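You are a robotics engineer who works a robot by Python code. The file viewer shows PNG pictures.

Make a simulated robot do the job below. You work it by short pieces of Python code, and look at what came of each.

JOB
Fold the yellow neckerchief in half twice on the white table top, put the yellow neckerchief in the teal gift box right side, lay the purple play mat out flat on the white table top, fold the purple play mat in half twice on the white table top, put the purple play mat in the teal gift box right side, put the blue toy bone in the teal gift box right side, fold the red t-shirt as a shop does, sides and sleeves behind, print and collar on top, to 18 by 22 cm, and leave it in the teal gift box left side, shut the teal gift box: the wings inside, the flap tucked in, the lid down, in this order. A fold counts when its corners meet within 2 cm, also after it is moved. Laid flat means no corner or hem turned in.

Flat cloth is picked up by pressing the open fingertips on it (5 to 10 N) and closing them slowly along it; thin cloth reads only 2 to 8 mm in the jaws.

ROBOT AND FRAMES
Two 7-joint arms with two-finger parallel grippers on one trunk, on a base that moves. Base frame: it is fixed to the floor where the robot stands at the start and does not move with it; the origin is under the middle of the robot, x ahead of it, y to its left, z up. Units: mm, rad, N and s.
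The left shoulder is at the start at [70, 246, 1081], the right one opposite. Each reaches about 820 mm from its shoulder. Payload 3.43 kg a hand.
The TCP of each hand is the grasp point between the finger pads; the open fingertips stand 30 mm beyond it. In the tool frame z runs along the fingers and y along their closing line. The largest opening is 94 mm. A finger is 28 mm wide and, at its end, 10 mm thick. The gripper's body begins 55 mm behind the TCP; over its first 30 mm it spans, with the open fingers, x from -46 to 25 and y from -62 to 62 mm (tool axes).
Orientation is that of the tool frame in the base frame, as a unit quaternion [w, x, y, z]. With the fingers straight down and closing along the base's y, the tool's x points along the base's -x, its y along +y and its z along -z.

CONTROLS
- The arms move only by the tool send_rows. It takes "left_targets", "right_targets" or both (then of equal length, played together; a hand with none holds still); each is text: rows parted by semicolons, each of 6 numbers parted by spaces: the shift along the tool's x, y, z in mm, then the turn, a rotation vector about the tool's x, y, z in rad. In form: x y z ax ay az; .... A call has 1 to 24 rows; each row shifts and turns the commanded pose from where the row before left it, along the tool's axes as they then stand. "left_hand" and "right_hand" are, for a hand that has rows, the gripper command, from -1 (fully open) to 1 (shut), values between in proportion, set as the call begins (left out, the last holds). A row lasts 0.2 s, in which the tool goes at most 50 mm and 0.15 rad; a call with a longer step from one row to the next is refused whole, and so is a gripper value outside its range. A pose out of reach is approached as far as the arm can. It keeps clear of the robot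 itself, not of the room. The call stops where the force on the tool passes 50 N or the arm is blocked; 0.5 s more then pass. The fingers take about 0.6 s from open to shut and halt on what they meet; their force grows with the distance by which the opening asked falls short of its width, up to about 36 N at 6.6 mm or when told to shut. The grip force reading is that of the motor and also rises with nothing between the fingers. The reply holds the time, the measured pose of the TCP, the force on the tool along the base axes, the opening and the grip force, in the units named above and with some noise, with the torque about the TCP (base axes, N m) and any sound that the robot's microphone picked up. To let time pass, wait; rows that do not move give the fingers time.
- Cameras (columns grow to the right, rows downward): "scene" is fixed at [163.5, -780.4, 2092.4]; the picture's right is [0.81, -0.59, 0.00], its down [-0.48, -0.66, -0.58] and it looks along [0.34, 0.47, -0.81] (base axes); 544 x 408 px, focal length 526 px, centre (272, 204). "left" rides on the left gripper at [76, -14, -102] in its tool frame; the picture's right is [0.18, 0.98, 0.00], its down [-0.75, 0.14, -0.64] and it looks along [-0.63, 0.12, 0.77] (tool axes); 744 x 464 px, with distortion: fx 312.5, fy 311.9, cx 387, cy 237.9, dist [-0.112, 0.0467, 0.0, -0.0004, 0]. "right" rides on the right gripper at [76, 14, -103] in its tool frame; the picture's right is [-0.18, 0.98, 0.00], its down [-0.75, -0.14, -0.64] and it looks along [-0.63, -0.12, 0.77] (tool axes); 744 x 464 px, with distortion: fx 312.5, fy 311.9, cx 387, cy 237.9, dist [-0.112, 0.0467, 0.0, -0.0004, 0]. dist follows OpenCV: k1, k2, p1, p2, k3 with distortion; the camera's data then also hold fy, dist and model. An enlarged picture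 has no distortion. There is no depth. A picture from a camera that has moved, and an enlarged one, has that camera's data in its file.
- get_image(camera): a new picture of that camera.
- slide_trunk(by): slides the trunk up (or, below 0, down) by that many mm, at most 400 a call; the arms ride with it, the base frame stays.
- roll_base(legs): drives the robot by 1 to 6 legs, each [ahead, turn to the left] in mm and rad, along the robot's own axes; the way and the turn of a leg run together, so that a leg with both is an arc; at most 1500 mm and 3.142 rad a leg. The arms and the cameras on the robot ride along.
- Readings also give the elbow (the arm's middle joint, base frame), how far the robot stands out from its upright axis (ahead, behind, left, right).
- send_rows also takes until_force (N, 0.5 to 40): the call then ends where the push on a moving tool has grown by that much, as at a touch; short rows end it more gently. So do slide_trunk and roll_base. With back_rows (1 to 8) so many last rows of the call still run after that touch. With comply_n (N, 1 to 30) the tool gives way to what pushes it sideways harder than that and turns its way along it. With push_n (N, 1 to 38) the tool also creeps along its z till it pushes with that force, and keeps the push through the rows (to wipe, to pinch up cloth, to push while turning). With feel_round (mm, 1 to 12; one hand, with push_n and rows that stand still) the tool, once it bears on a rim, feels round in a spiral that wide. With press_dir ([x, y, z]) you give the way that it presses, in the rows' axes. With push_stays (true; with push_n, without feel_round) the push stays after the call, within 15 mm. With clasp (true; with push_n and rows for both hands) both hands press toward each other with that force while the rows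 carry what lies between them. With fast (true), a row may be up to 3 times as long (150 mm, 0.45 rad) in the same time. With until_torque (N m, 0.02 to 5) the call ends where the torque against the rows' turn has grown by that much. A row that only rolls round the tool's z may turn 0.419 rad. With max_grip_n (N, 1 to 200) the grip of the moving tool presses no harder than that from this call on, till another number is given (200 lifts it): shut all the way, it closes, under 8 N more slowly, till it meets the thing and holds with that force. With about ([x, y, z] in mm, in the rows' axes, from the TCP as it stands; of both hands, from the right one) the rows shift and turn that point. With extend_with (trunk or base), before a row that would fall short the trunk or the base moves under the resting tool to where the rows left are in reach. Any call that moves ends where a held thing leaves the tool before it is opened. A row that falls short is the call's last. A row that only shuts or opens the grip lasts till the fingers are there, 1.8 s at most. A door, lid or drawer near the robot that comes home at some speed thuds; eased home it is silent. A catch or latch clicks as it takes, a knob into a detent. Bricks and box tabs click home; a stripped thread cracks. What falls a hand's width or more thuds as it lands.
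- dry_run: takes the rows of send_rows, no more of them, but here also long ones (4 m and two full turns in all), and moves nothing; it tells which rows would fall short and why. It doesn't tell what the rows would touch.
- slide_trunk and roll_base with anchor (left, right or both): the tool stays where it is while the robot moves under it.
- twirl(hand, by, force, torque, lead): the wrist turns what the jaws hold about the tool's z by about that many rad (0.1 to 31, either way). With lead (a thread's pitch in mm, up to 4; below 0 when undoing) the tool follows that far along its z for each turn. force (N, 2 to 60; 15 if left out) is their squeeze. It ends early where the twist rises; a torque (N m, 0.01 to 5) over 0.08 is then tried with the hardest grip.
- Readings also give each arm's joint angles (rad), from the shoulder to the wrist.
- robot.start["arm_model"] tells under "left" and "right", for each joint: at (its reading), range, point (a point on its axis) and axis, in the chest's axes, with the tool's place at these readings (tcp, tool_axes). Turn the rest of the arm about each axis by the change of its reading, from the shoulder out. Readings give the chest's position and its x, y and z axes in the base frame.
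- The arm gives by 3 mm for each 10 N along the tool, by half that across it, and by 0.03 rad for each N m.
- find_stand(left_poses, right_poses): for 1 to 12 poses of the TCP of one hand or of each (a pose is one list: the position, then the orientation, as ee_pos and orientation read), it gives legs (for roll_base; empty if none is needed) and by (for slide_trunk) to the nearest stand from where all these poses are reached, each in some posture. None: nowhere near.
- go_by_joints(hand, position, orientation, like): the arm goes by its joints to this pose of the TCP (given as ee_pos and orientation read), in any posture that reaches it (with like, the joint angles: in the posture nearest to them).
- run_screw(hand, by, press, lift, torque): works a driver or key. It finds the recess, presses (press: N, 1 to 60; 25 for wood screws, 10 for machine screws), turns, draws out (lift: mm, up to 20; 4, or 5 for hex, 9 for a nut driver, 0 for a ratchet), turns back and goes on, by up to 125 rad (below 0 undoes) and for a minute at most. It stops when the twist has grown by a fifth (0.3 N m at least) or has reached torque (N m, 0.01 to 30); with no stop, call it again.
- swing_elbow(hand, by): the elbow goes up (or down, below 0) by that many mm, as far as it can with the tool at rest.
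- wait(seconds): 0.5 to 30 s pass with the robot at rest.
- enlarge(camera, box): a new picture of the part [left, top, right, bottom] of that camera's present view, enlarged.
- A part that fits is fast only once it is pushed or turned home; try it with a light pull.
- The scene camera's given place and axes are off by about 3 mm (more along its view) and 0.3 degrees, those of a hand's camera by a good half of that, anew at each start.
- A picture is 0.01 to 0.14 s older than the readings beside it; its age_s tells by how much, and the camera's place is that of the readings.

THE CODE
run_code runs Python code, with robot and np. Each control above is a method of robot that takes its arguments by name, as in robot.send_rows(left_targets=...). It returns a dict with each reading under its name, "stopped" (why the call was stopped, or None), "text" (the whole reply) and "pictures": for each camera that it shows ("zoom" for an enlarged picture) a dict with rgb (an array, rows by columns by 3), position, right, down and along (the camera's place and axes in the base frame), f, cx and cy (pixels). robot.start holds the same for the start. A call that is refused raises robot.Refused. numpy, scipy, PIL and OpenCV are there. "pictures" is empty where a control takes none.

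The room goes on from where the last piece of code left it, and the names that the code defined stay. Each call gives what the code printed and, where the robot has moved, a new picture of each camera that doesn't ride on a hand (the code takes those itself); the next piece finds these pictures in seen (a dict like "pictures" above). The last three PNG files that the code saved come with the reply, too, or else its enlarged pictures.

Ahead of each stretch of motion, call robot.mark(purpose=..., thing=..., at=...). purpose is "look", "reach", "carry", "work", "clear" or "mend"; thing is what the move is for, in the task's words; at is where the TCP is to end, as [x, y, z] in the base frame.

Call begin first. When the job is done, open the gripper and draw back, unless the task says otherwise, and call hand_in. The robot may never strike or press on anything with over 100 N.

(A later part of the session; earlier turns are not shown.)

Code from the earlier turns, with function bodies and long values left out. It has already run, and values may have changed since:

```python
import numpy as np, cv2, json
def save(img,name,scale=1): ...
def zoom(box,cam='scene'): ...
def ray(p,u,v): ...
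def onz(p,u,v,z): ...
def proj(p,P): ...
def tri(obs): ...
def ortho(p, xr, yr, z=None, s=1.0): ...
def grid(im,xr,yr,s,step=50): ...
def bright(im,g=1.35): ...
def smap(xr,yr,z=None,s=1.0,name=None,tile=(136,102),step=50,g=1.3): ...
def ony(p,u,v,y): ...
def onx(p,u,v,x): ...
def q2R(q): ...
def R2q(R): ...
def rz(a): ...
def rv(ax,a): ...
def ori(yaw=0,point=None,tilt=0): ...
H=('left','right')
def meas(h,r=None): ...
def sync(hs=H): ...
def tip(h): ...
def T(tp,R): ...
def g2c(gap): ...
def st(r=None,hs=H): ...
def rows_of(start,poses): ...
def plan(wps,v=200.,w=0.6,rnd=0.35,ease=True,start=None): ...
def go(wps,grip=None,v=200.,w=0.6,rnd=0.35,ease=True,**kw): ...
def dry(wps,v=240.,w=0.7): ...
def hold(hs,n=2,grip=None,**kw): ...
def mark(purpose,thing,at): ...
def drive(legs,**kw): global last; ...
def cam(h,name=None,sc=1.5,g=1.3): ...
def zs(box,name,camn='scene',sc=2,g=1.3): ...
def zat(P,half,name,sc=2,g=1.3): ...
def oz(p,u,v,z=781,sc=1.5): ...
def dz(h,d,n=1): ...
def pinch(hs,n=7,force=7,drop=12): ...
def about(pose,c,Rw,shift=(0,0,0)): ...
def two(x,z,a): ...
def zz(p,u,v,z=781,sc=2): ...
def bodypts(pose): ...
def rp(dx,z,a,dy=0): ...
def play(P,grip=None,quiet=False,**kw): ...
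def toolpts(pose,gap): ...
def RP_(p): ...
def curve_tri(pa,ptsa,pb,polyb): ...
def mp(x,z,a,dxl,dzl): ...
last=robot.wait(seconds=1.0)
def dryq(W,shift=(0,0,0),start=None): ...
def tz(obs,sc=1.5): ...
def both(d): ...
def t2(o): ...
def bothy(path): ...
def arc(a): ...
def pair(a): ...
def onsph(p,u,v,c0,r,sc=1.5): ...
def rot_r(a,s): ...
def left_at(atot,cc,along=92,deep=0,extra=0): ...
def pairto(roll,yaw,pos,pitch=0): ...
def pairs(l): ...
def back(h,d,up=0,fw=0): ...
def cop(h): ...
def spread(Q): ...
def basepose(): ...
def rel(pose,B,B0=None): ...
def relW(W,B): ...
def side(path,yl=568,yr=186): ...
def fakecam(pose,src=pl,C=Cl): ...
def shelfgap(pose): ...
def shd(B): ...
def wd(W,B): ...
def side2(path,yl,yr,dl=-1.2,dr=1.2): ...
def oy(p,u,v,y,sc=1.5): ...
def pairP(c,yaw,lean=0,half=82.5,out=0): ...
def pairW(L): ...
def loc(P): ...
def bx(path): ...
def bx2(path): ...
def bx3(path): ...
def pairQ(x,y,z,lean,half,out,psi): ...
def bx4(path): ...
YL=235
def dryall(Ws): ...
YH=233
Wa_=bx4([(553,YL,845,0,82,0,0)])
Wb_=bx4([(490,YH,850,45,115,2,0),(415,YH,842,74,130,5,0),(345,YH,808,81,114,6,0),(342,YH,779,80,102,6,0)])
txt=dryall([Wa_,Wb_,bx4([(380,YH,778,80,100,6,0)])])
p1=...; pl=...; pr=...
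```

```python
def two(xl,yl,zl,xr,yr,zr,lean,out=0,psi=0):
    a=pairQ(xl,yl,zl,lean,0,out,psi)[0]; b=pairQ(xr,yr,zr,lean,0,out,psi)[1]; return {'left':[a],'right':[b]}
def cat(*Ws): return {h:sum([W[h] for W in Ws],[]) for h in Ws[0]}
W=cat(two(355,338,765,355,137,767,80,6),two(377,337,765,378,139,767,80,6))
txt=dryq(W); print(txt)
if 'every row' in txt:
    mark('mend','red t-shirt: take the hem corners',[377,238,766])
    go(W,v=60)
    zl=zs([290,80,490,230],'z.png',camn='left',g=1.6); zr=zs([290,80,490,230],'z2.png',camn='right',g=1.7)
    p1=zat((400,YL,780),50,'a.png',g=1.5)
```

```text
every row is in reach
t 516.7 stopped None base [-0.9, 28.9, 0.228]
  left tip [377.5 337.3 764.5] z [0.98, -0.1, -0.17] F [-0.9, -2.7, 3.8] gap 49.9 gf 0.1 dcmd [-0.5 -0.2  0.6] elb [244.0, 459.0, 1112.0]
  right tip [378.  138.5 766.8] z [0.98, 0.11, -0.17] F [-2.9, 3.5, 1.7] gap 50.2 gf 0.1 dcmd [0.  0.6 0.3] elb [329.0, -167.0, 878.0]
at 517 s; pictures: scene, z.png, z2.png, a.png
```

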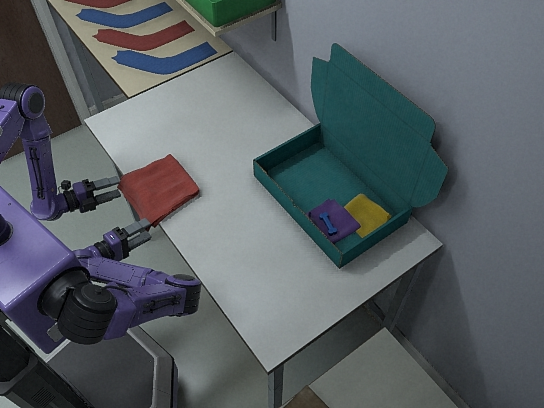

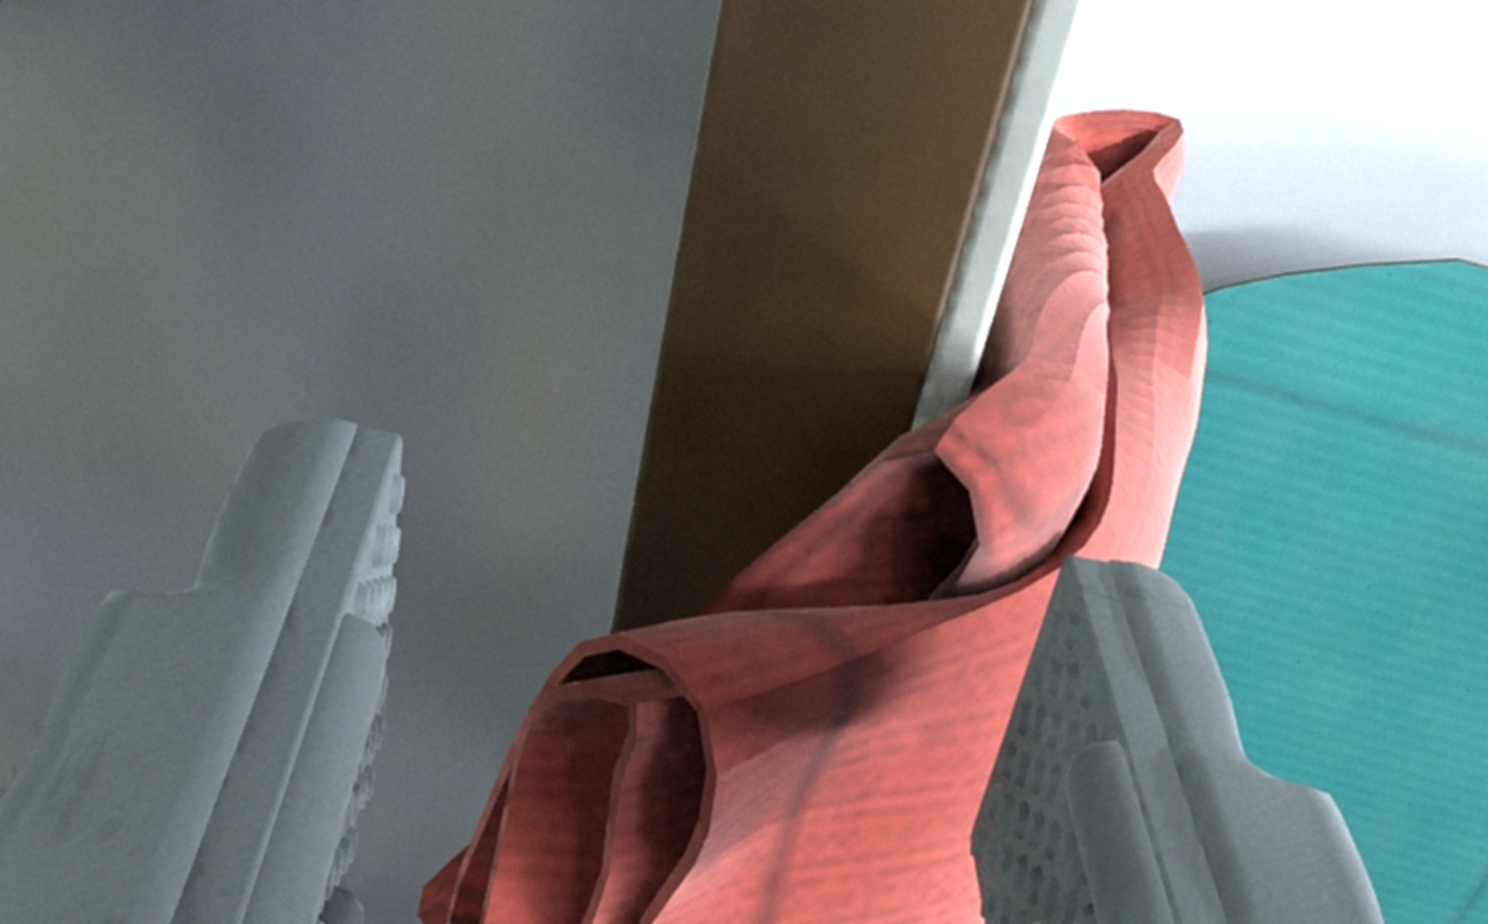

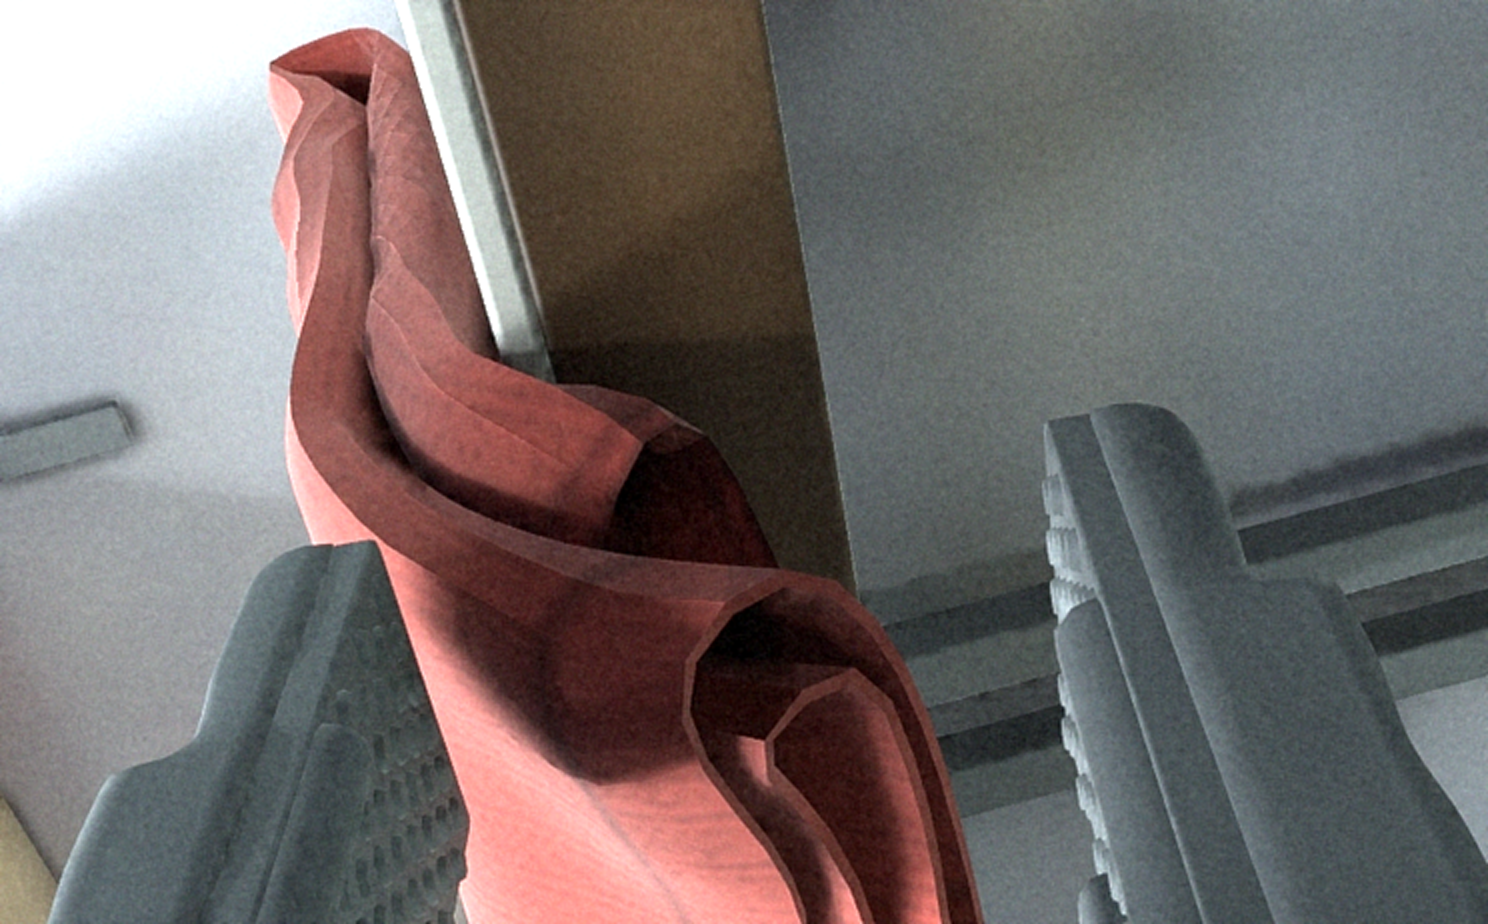

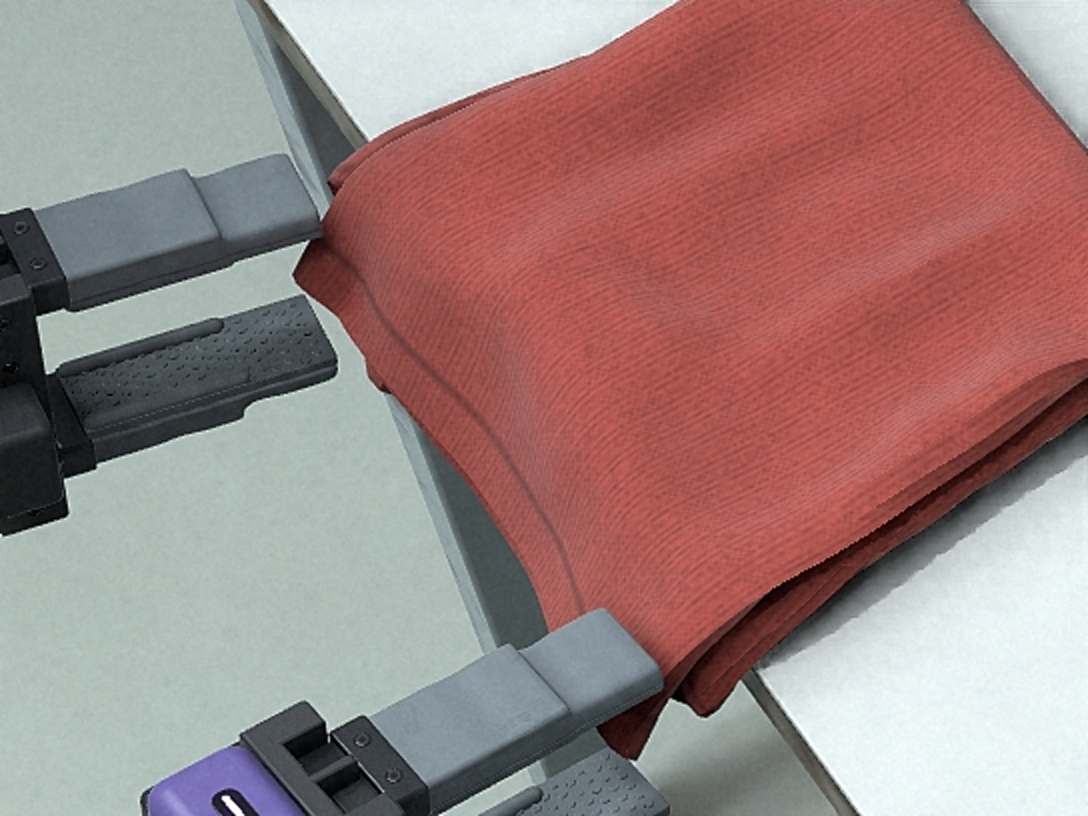

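```python
W=two(379,336.5,780,380,139,781,80,6)
go(W,v=40,quiet=True)
hold(H,5,grip={h:0 for h in H},max_grip_n=30)
zl=zs([290,80,490,230],'z.png',camn='left',g=1.6); zr=zs([290,80,490,230],'z2.png',camn='right',g=1.7)
p1=zat((400,YL,780),50,'a.png',g=1.5)
```

```text
t 520.3 stopped None base [-0.9, 28.9, 0.228]
  left tip [379.6 336.7 779.6] z [0.98, -0.1, -0.17] F [-1.5, -2.2, 3.4] gap 2.4 gf 35.7 dcmd [-0.6 -0.1  0.4] elb [242.0, 458.0, 1129.0]
  right tip [380.5 139.  780.3] z [0.98, 0.11, -0.17] F [-2.8, 3.7, 1.5] gap 3.6 gf 35.5 dcmd [-0.5  0.1  0.8] elb [332.0, -169.0, 881.0]
at 520 s; pictures: scene, z.png, z2.png, a.png
```

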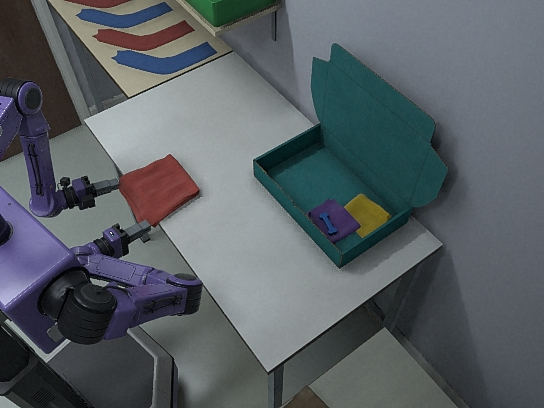

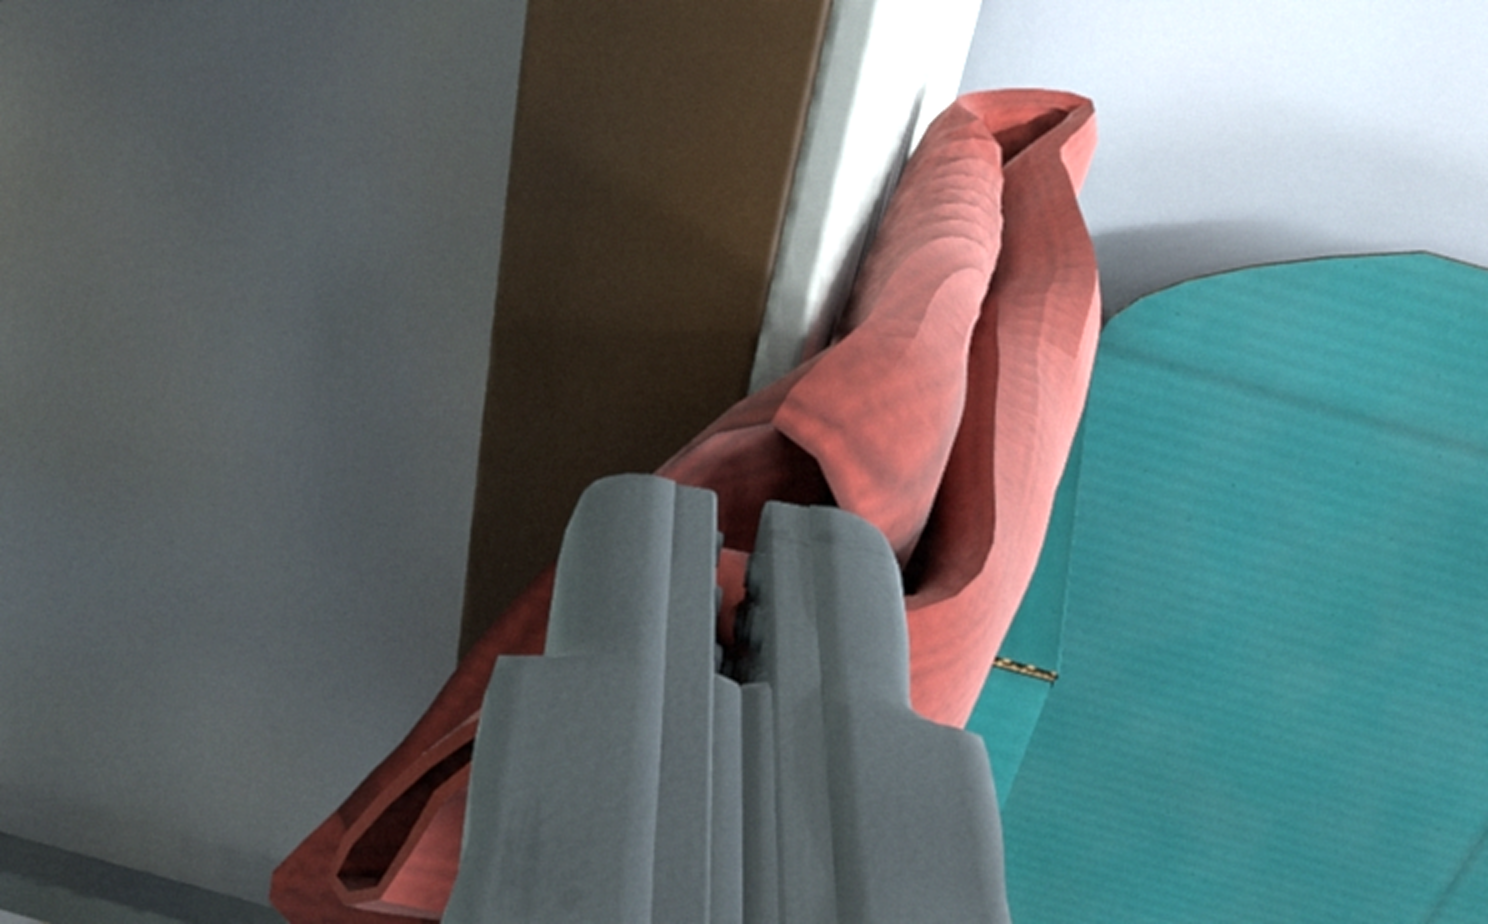

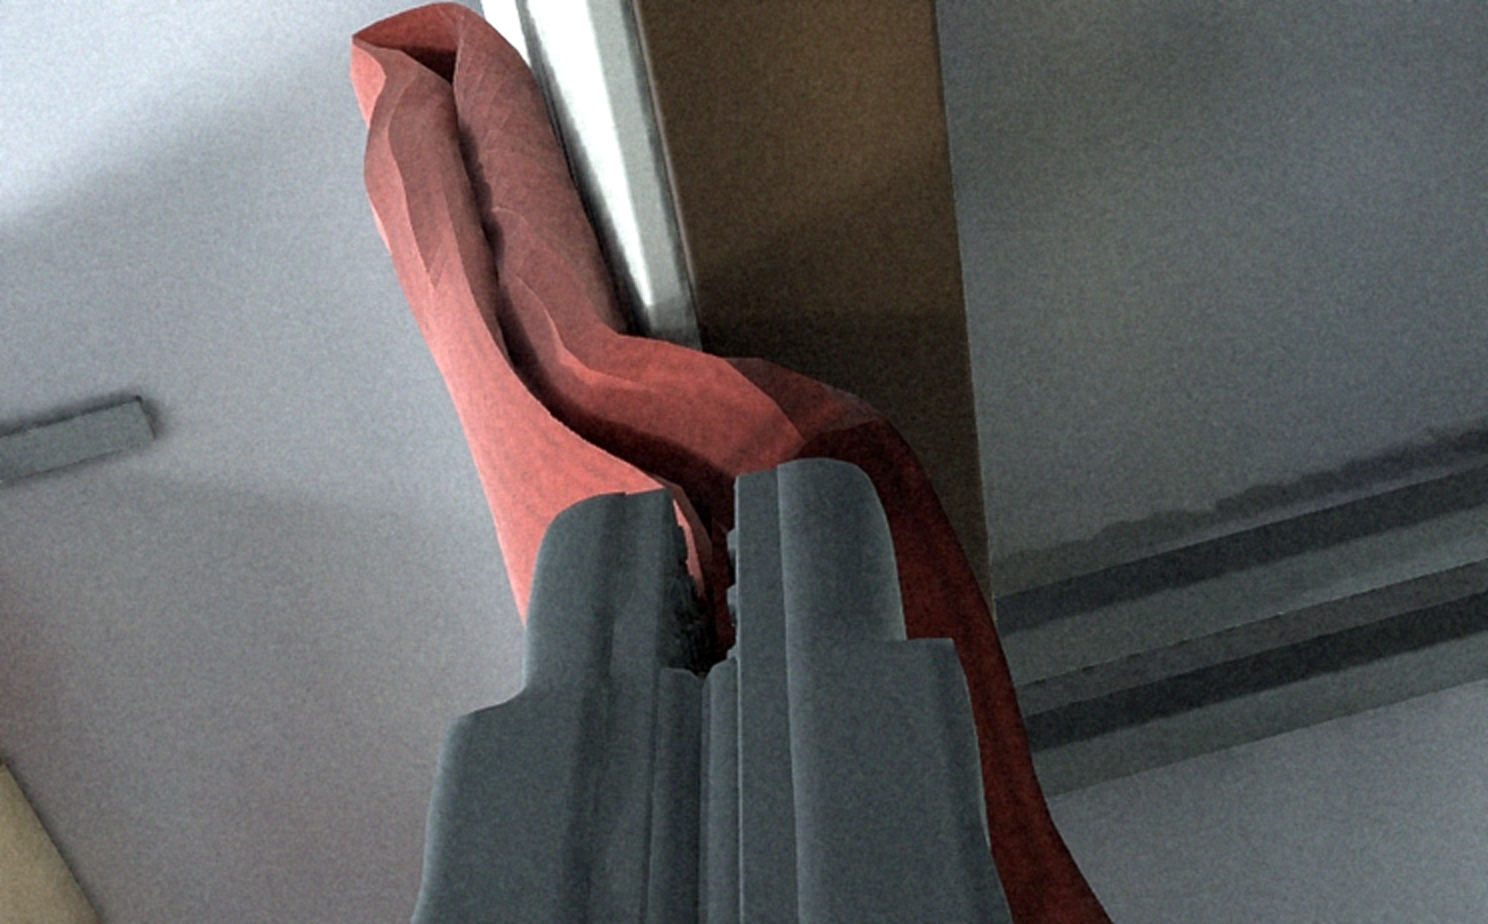

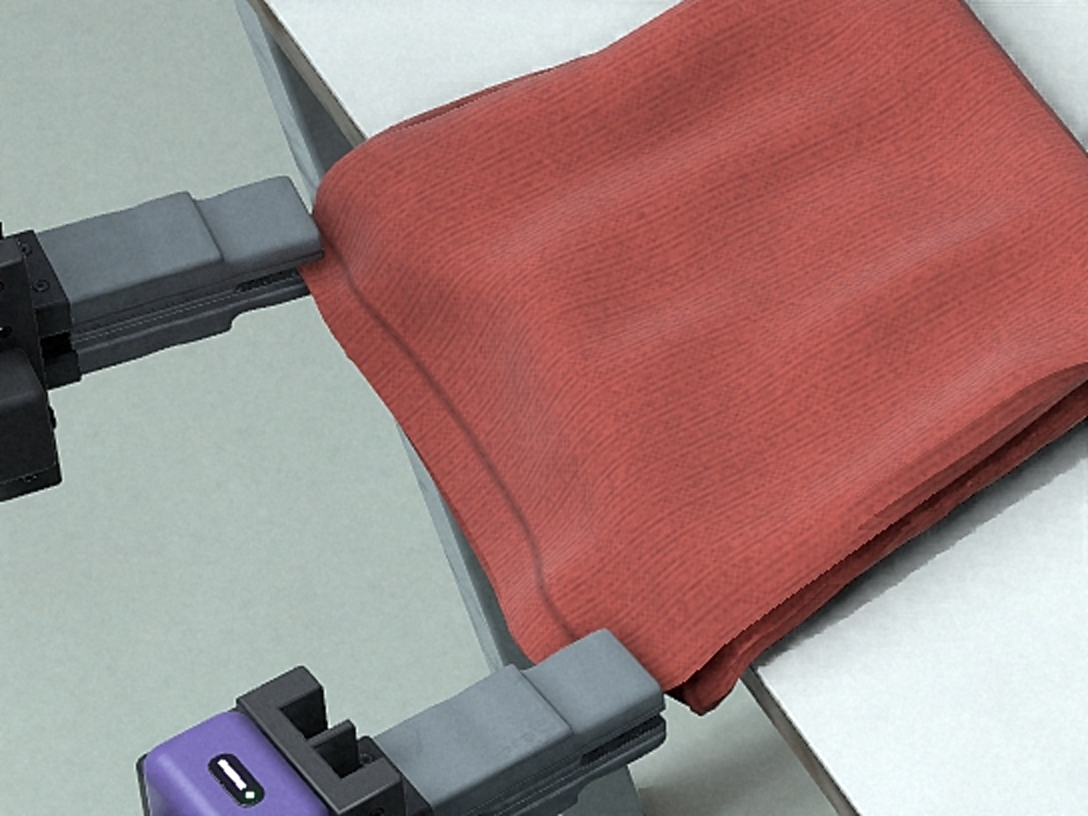

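```python
YH=237.7; HH=98.8
W=bx4([(435,YH,865,48,HH,4,0),(505,YH,938,30,HH,2,0),(590,YH,972,10,HH,0,0)])
txt=dryq(W); print(txt,wd(W,basepose()))
if 'every row' in txt:
    mark('mend','red t-shirt: open the cross fold',[590,YH,972])
    go(W,v=100,w=0.5)
    pl=cam('left','l.png',g=1.3); pr=cam('right','r.png',g=1.4)
    p1=zat((490,YL,830),70,'a.png',g=1.5)
```

```text
every row is in reach {'left': [276, 389, 552], 'right': [356, 425, 552]}
t 524.5 stopped None base [-0.9, 28.9, 0.228]
  left tip [590.8 336.1 971.1] z [0.18, -0.0, -0.98] F [-0.6, 0.4, 0.5] gap 2.4 gf 36.2 dcmd [-0.7  0.3  0.9] elb [227.0, 340.0, 1272.0]
  right tip [589.5 138.4 972.1] z [0.18, 0.0, -0.98] F [-0.7, 0.8, 0.2] gap 3.4 gf 36.2 dcmd [ 0.6  0.6 -0.1] elb [411.0, -145.0, 1073.0]
at 525 s; pictures: scene, l.png, r.png, a.png
```

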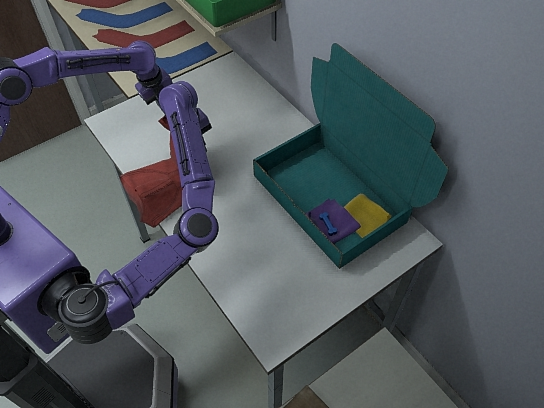

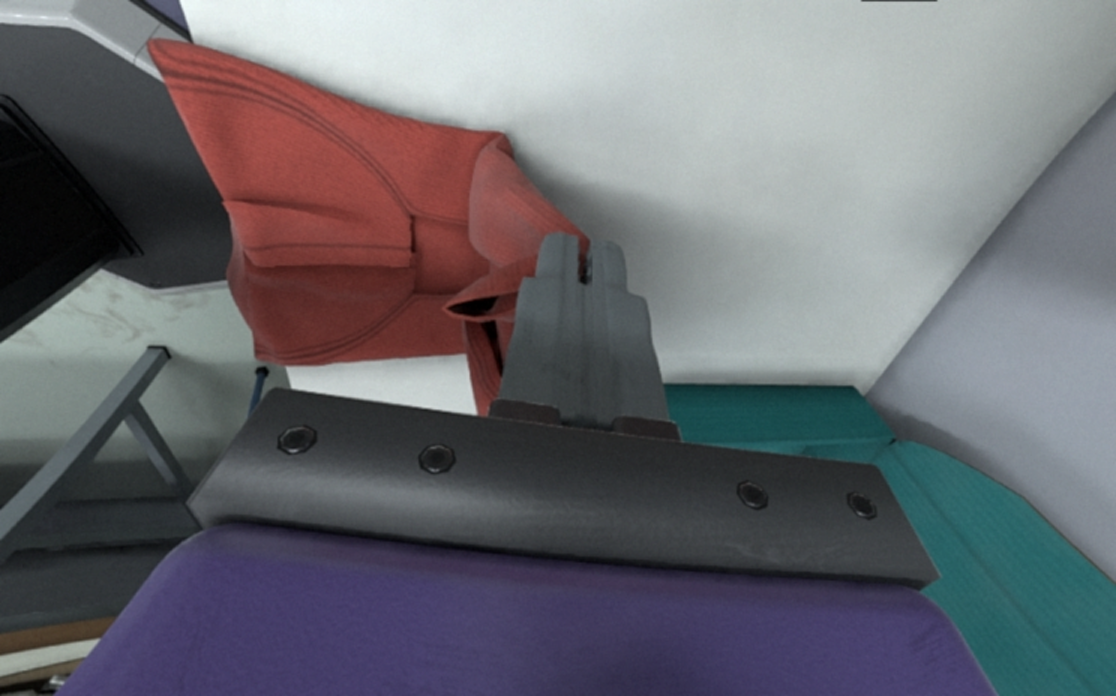

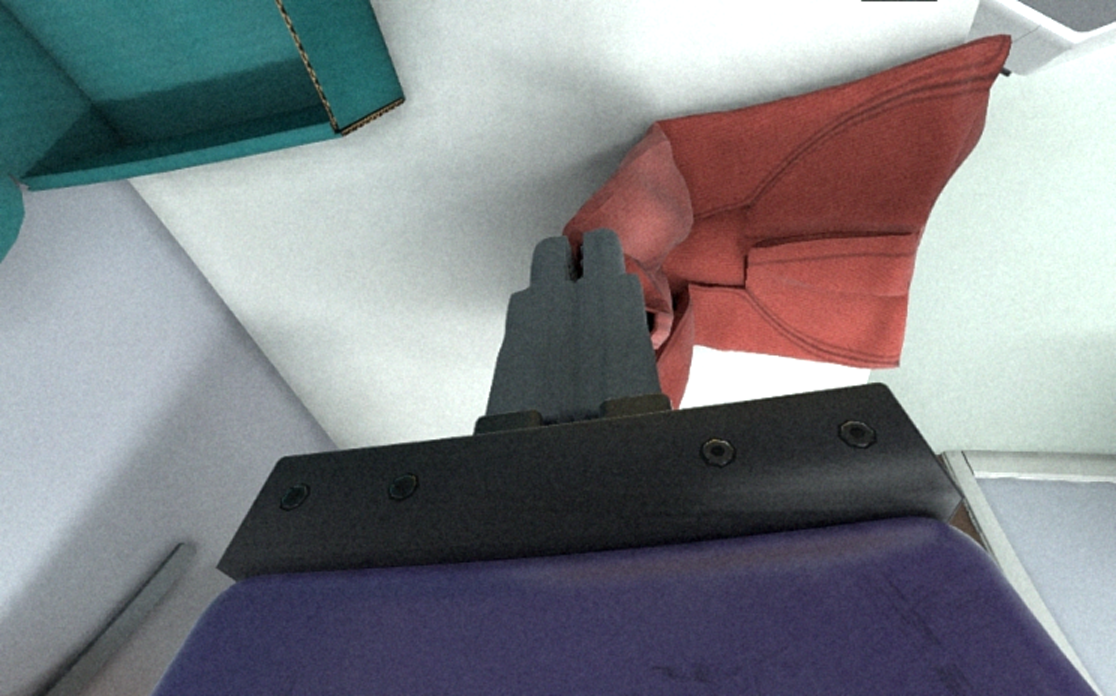

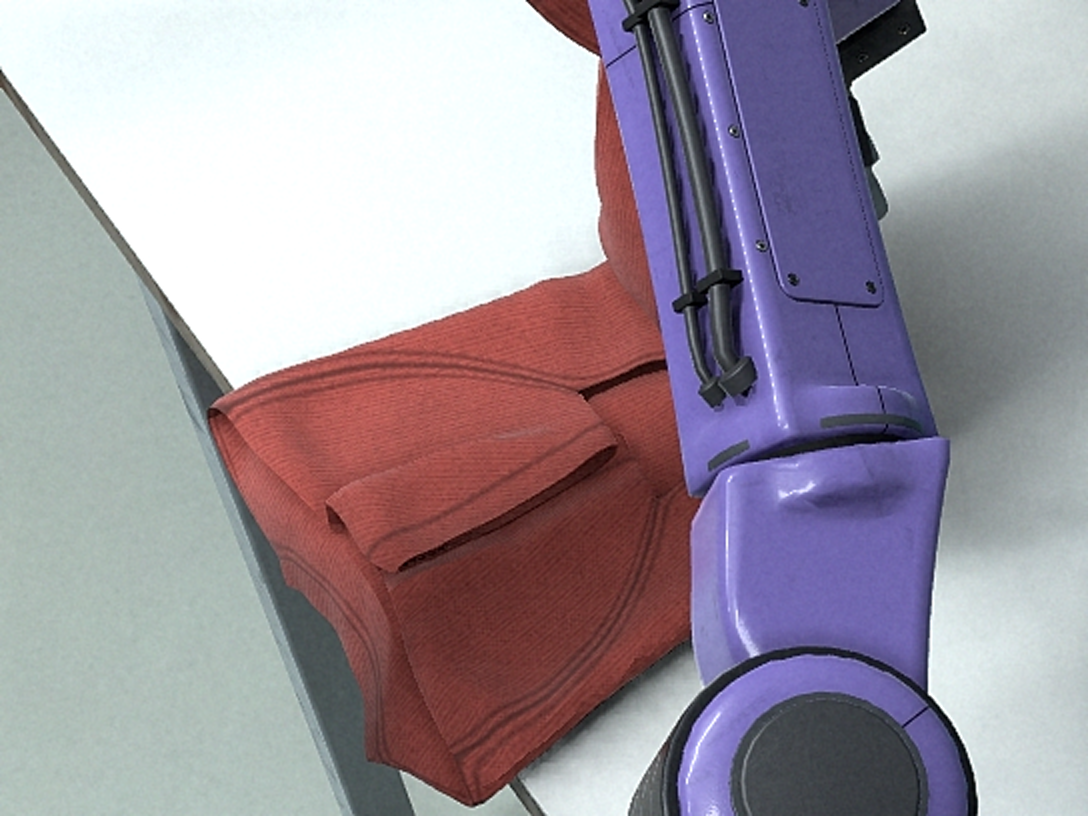

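```python
mark('mend','red t-shirt: open the cross fold',[779,YH,797])
drive([[255,0]],anchor='both')
print(basepose())
W=bx4([(690,YH,925,-3,HH,0,0),(755,YH,850,-12,HH,0,0),(778,YH,798,-20,HH,0,0)])
txt=dryq(W); print(txt,wd(W,basepose()),[round(shelfgap(q)) for q in W['left']])
for q in W['right']: P=toolpts(q,20); print(np.round(P[P[:,2]<875].min(0)) if (P[:,2]<875).any() else None)
if 'every row' in txt:
    go(W,v=100,w=0.5)
    pl=cam('left','l.png',g=1.3); pr=cam('right','r.png',g=1.4)
    p1=zat((600,YL,800),90,'a.png',g=1.5)
```

```text
t 531.0 stopped None base [251.0, 92.7, 0.23]
  left tip [592.7 336.8 971.4] z [0.17, -0.0, -0.99] F [-0.3, -0.6, 1.1] gap 2.4 gf 36.6 dcmd [0. 0. 0.] elb [297.0, 506.0, 1322.0]
  right tip [592.5 139.1 971.4] z [0.17, 0.0, -0.99] F [0.7, 1.0, 0.4] gap 3.4 gf 36.2 dcmd [0. 0. 0.] elb [661.0, -173.0, 1123.0]
[251.   88.5  13.1]
every row is in reach {'left': [442, 537, 594], 'right': [430, 506, 556]} [50, -2, 47]
None
[735. 125. 846.]
[759. 114. 791.]
t 534.6 stopped None base [251.0, 92.7, 0.23]
  left tip [778.1 335.6 798.2] z [-0.34, 0.0, -0.94] F [0.9, 0.3, -0.1] gap 2.4 gf 36.3 dcmd [-0.1  0.9 -0.2] elb [546.0, 397.0, 1126.0]
  right tip [777.9 138.4 797.9] z [-0.34, 0.0, -0.94] F [1.1, -0.4, 0.1] gap 3.4 gf 36.2 dcmd [0.1 0.6 0.1] elb [649.0, -128.0, 986.0]
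at 535 s; pictures: scene, l.png, r.png, a.png
```

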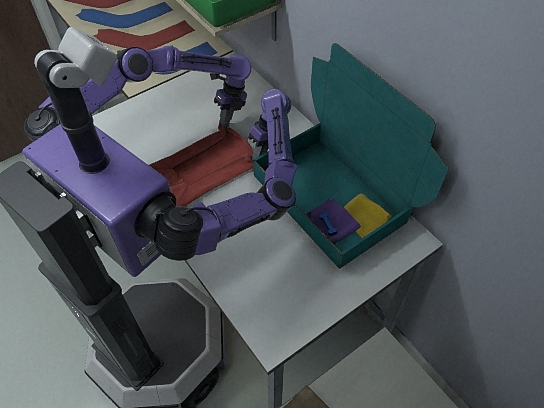

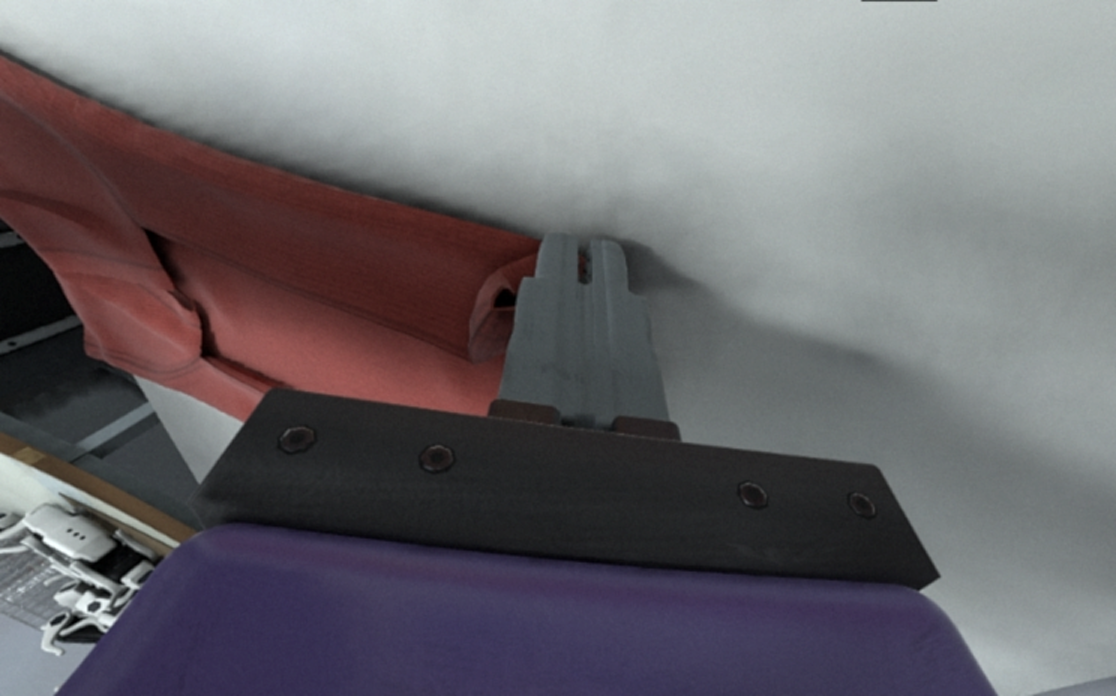

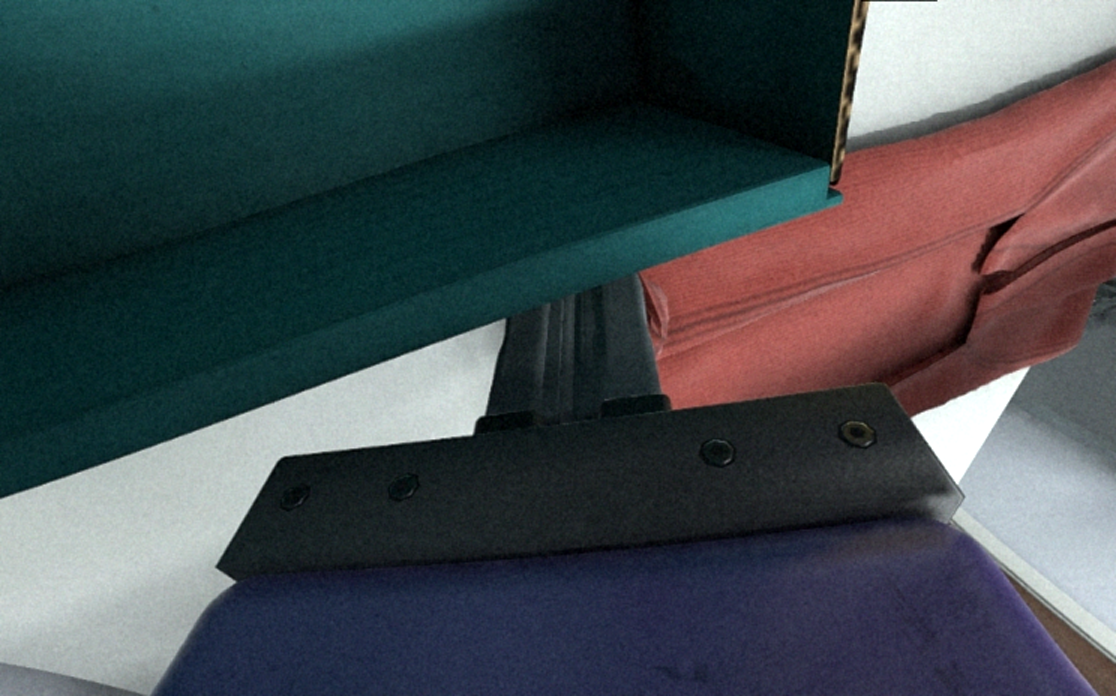

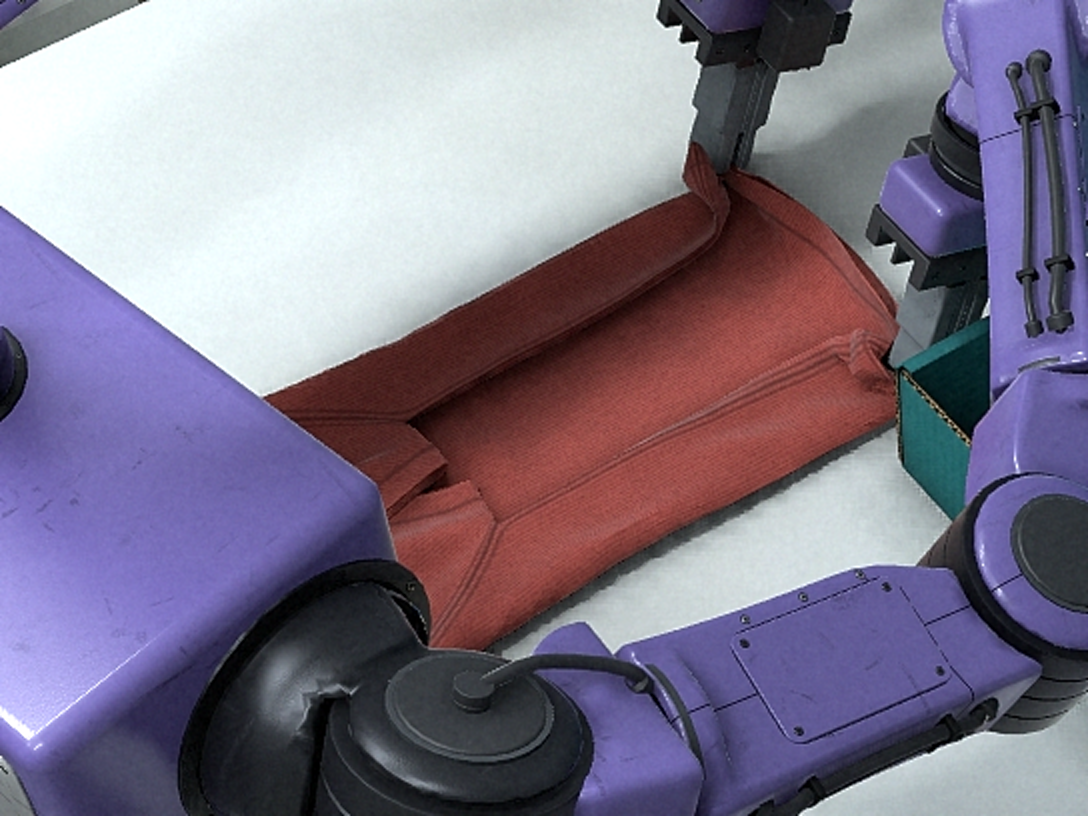

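```python
smap((380,860),(80,400),z=785,s=2.2,name='m.png');
zat((770,300,800),25,'z.png',g=1.8); zat((760,160,800),25,'z2.png',g=1.8)
```

```text
at 535 s; pictures: m.png, z.png, z2.png
```

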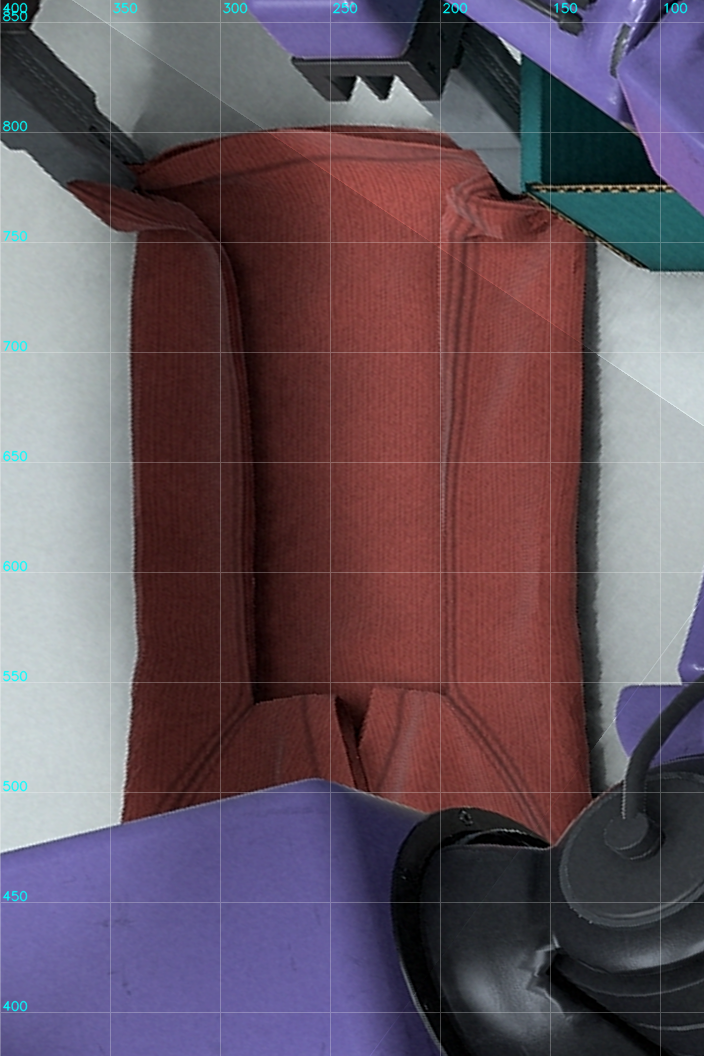

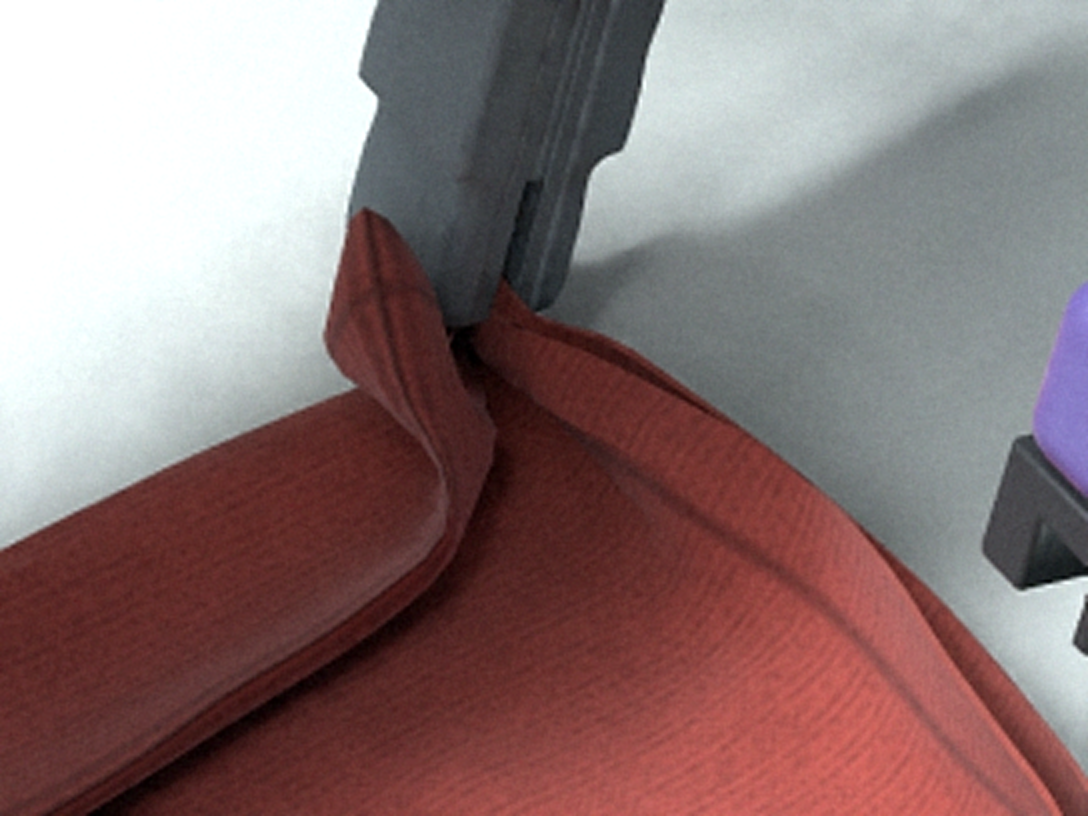

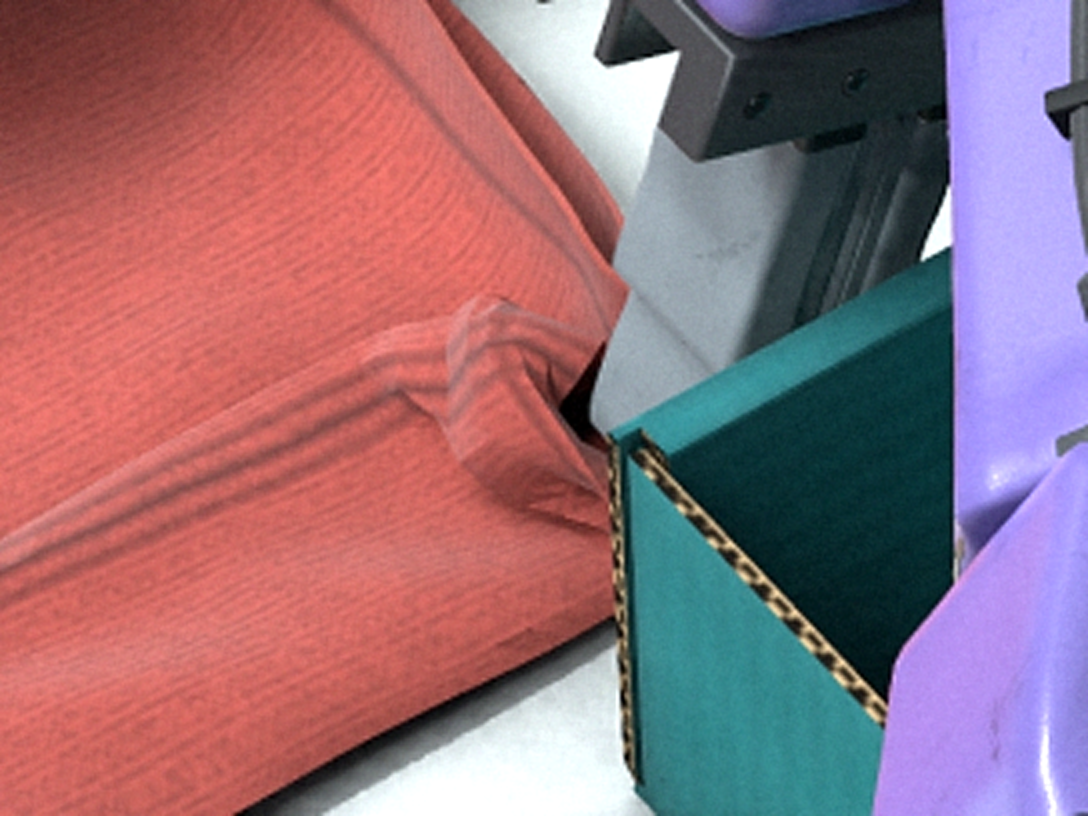

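```python
W=bx4([(800,YH,797,-14,HH,0,0),(805,YH-3,815,-2,HH-5,0,0),(780,YH-5,850,8,HH-12,0,0)])
txt=dryq(W); sg=[round(shelfgap(q)) for q in W['left']]; print(txt,wd(W,basepose()),sg)
if 'every row' in txt and min(sg)>15:
    mark('mend','red t-shirt: let go of the hem',[780,YH,850])
    hold(H,3,grip={'left':22,'right':22},quiet=True)
    go(W,v=90,w=0.5)
    pl=cam('left','l.png',g=1.3); pr=cam('right','r.png',g=1.4)
    p1=zat((700,YL,800),55,'a.png',g=1.5)
```

```text
every row is in reach {'left': [594, 551, 487], 'right': [555, 519, 468]} [42, 25, 27]
t 542.3 stopped None base [251.0, 92.7, 0.23]
  left tip [779.6 319.7 849.5] z [0.14, -0.0, -0.99] F [-0.2, 0.0, 0.2] gap 22.3 gf 0.1 dcmd [ 0.4 -0.3  0.5] elb [487.0, 432.0, 1246.0]
  right tip [780.  145.8 849.8] z [0.14, -0.0, -0.99] F [0.7, 0.5, 0.2] gap 22.3 gf 0.1 dcmd [-0.1 -0.   0.2] elb [651.0, -166.9, 996.0]
at 542 s; pictures: scene, l.png, r.png, a.png
```

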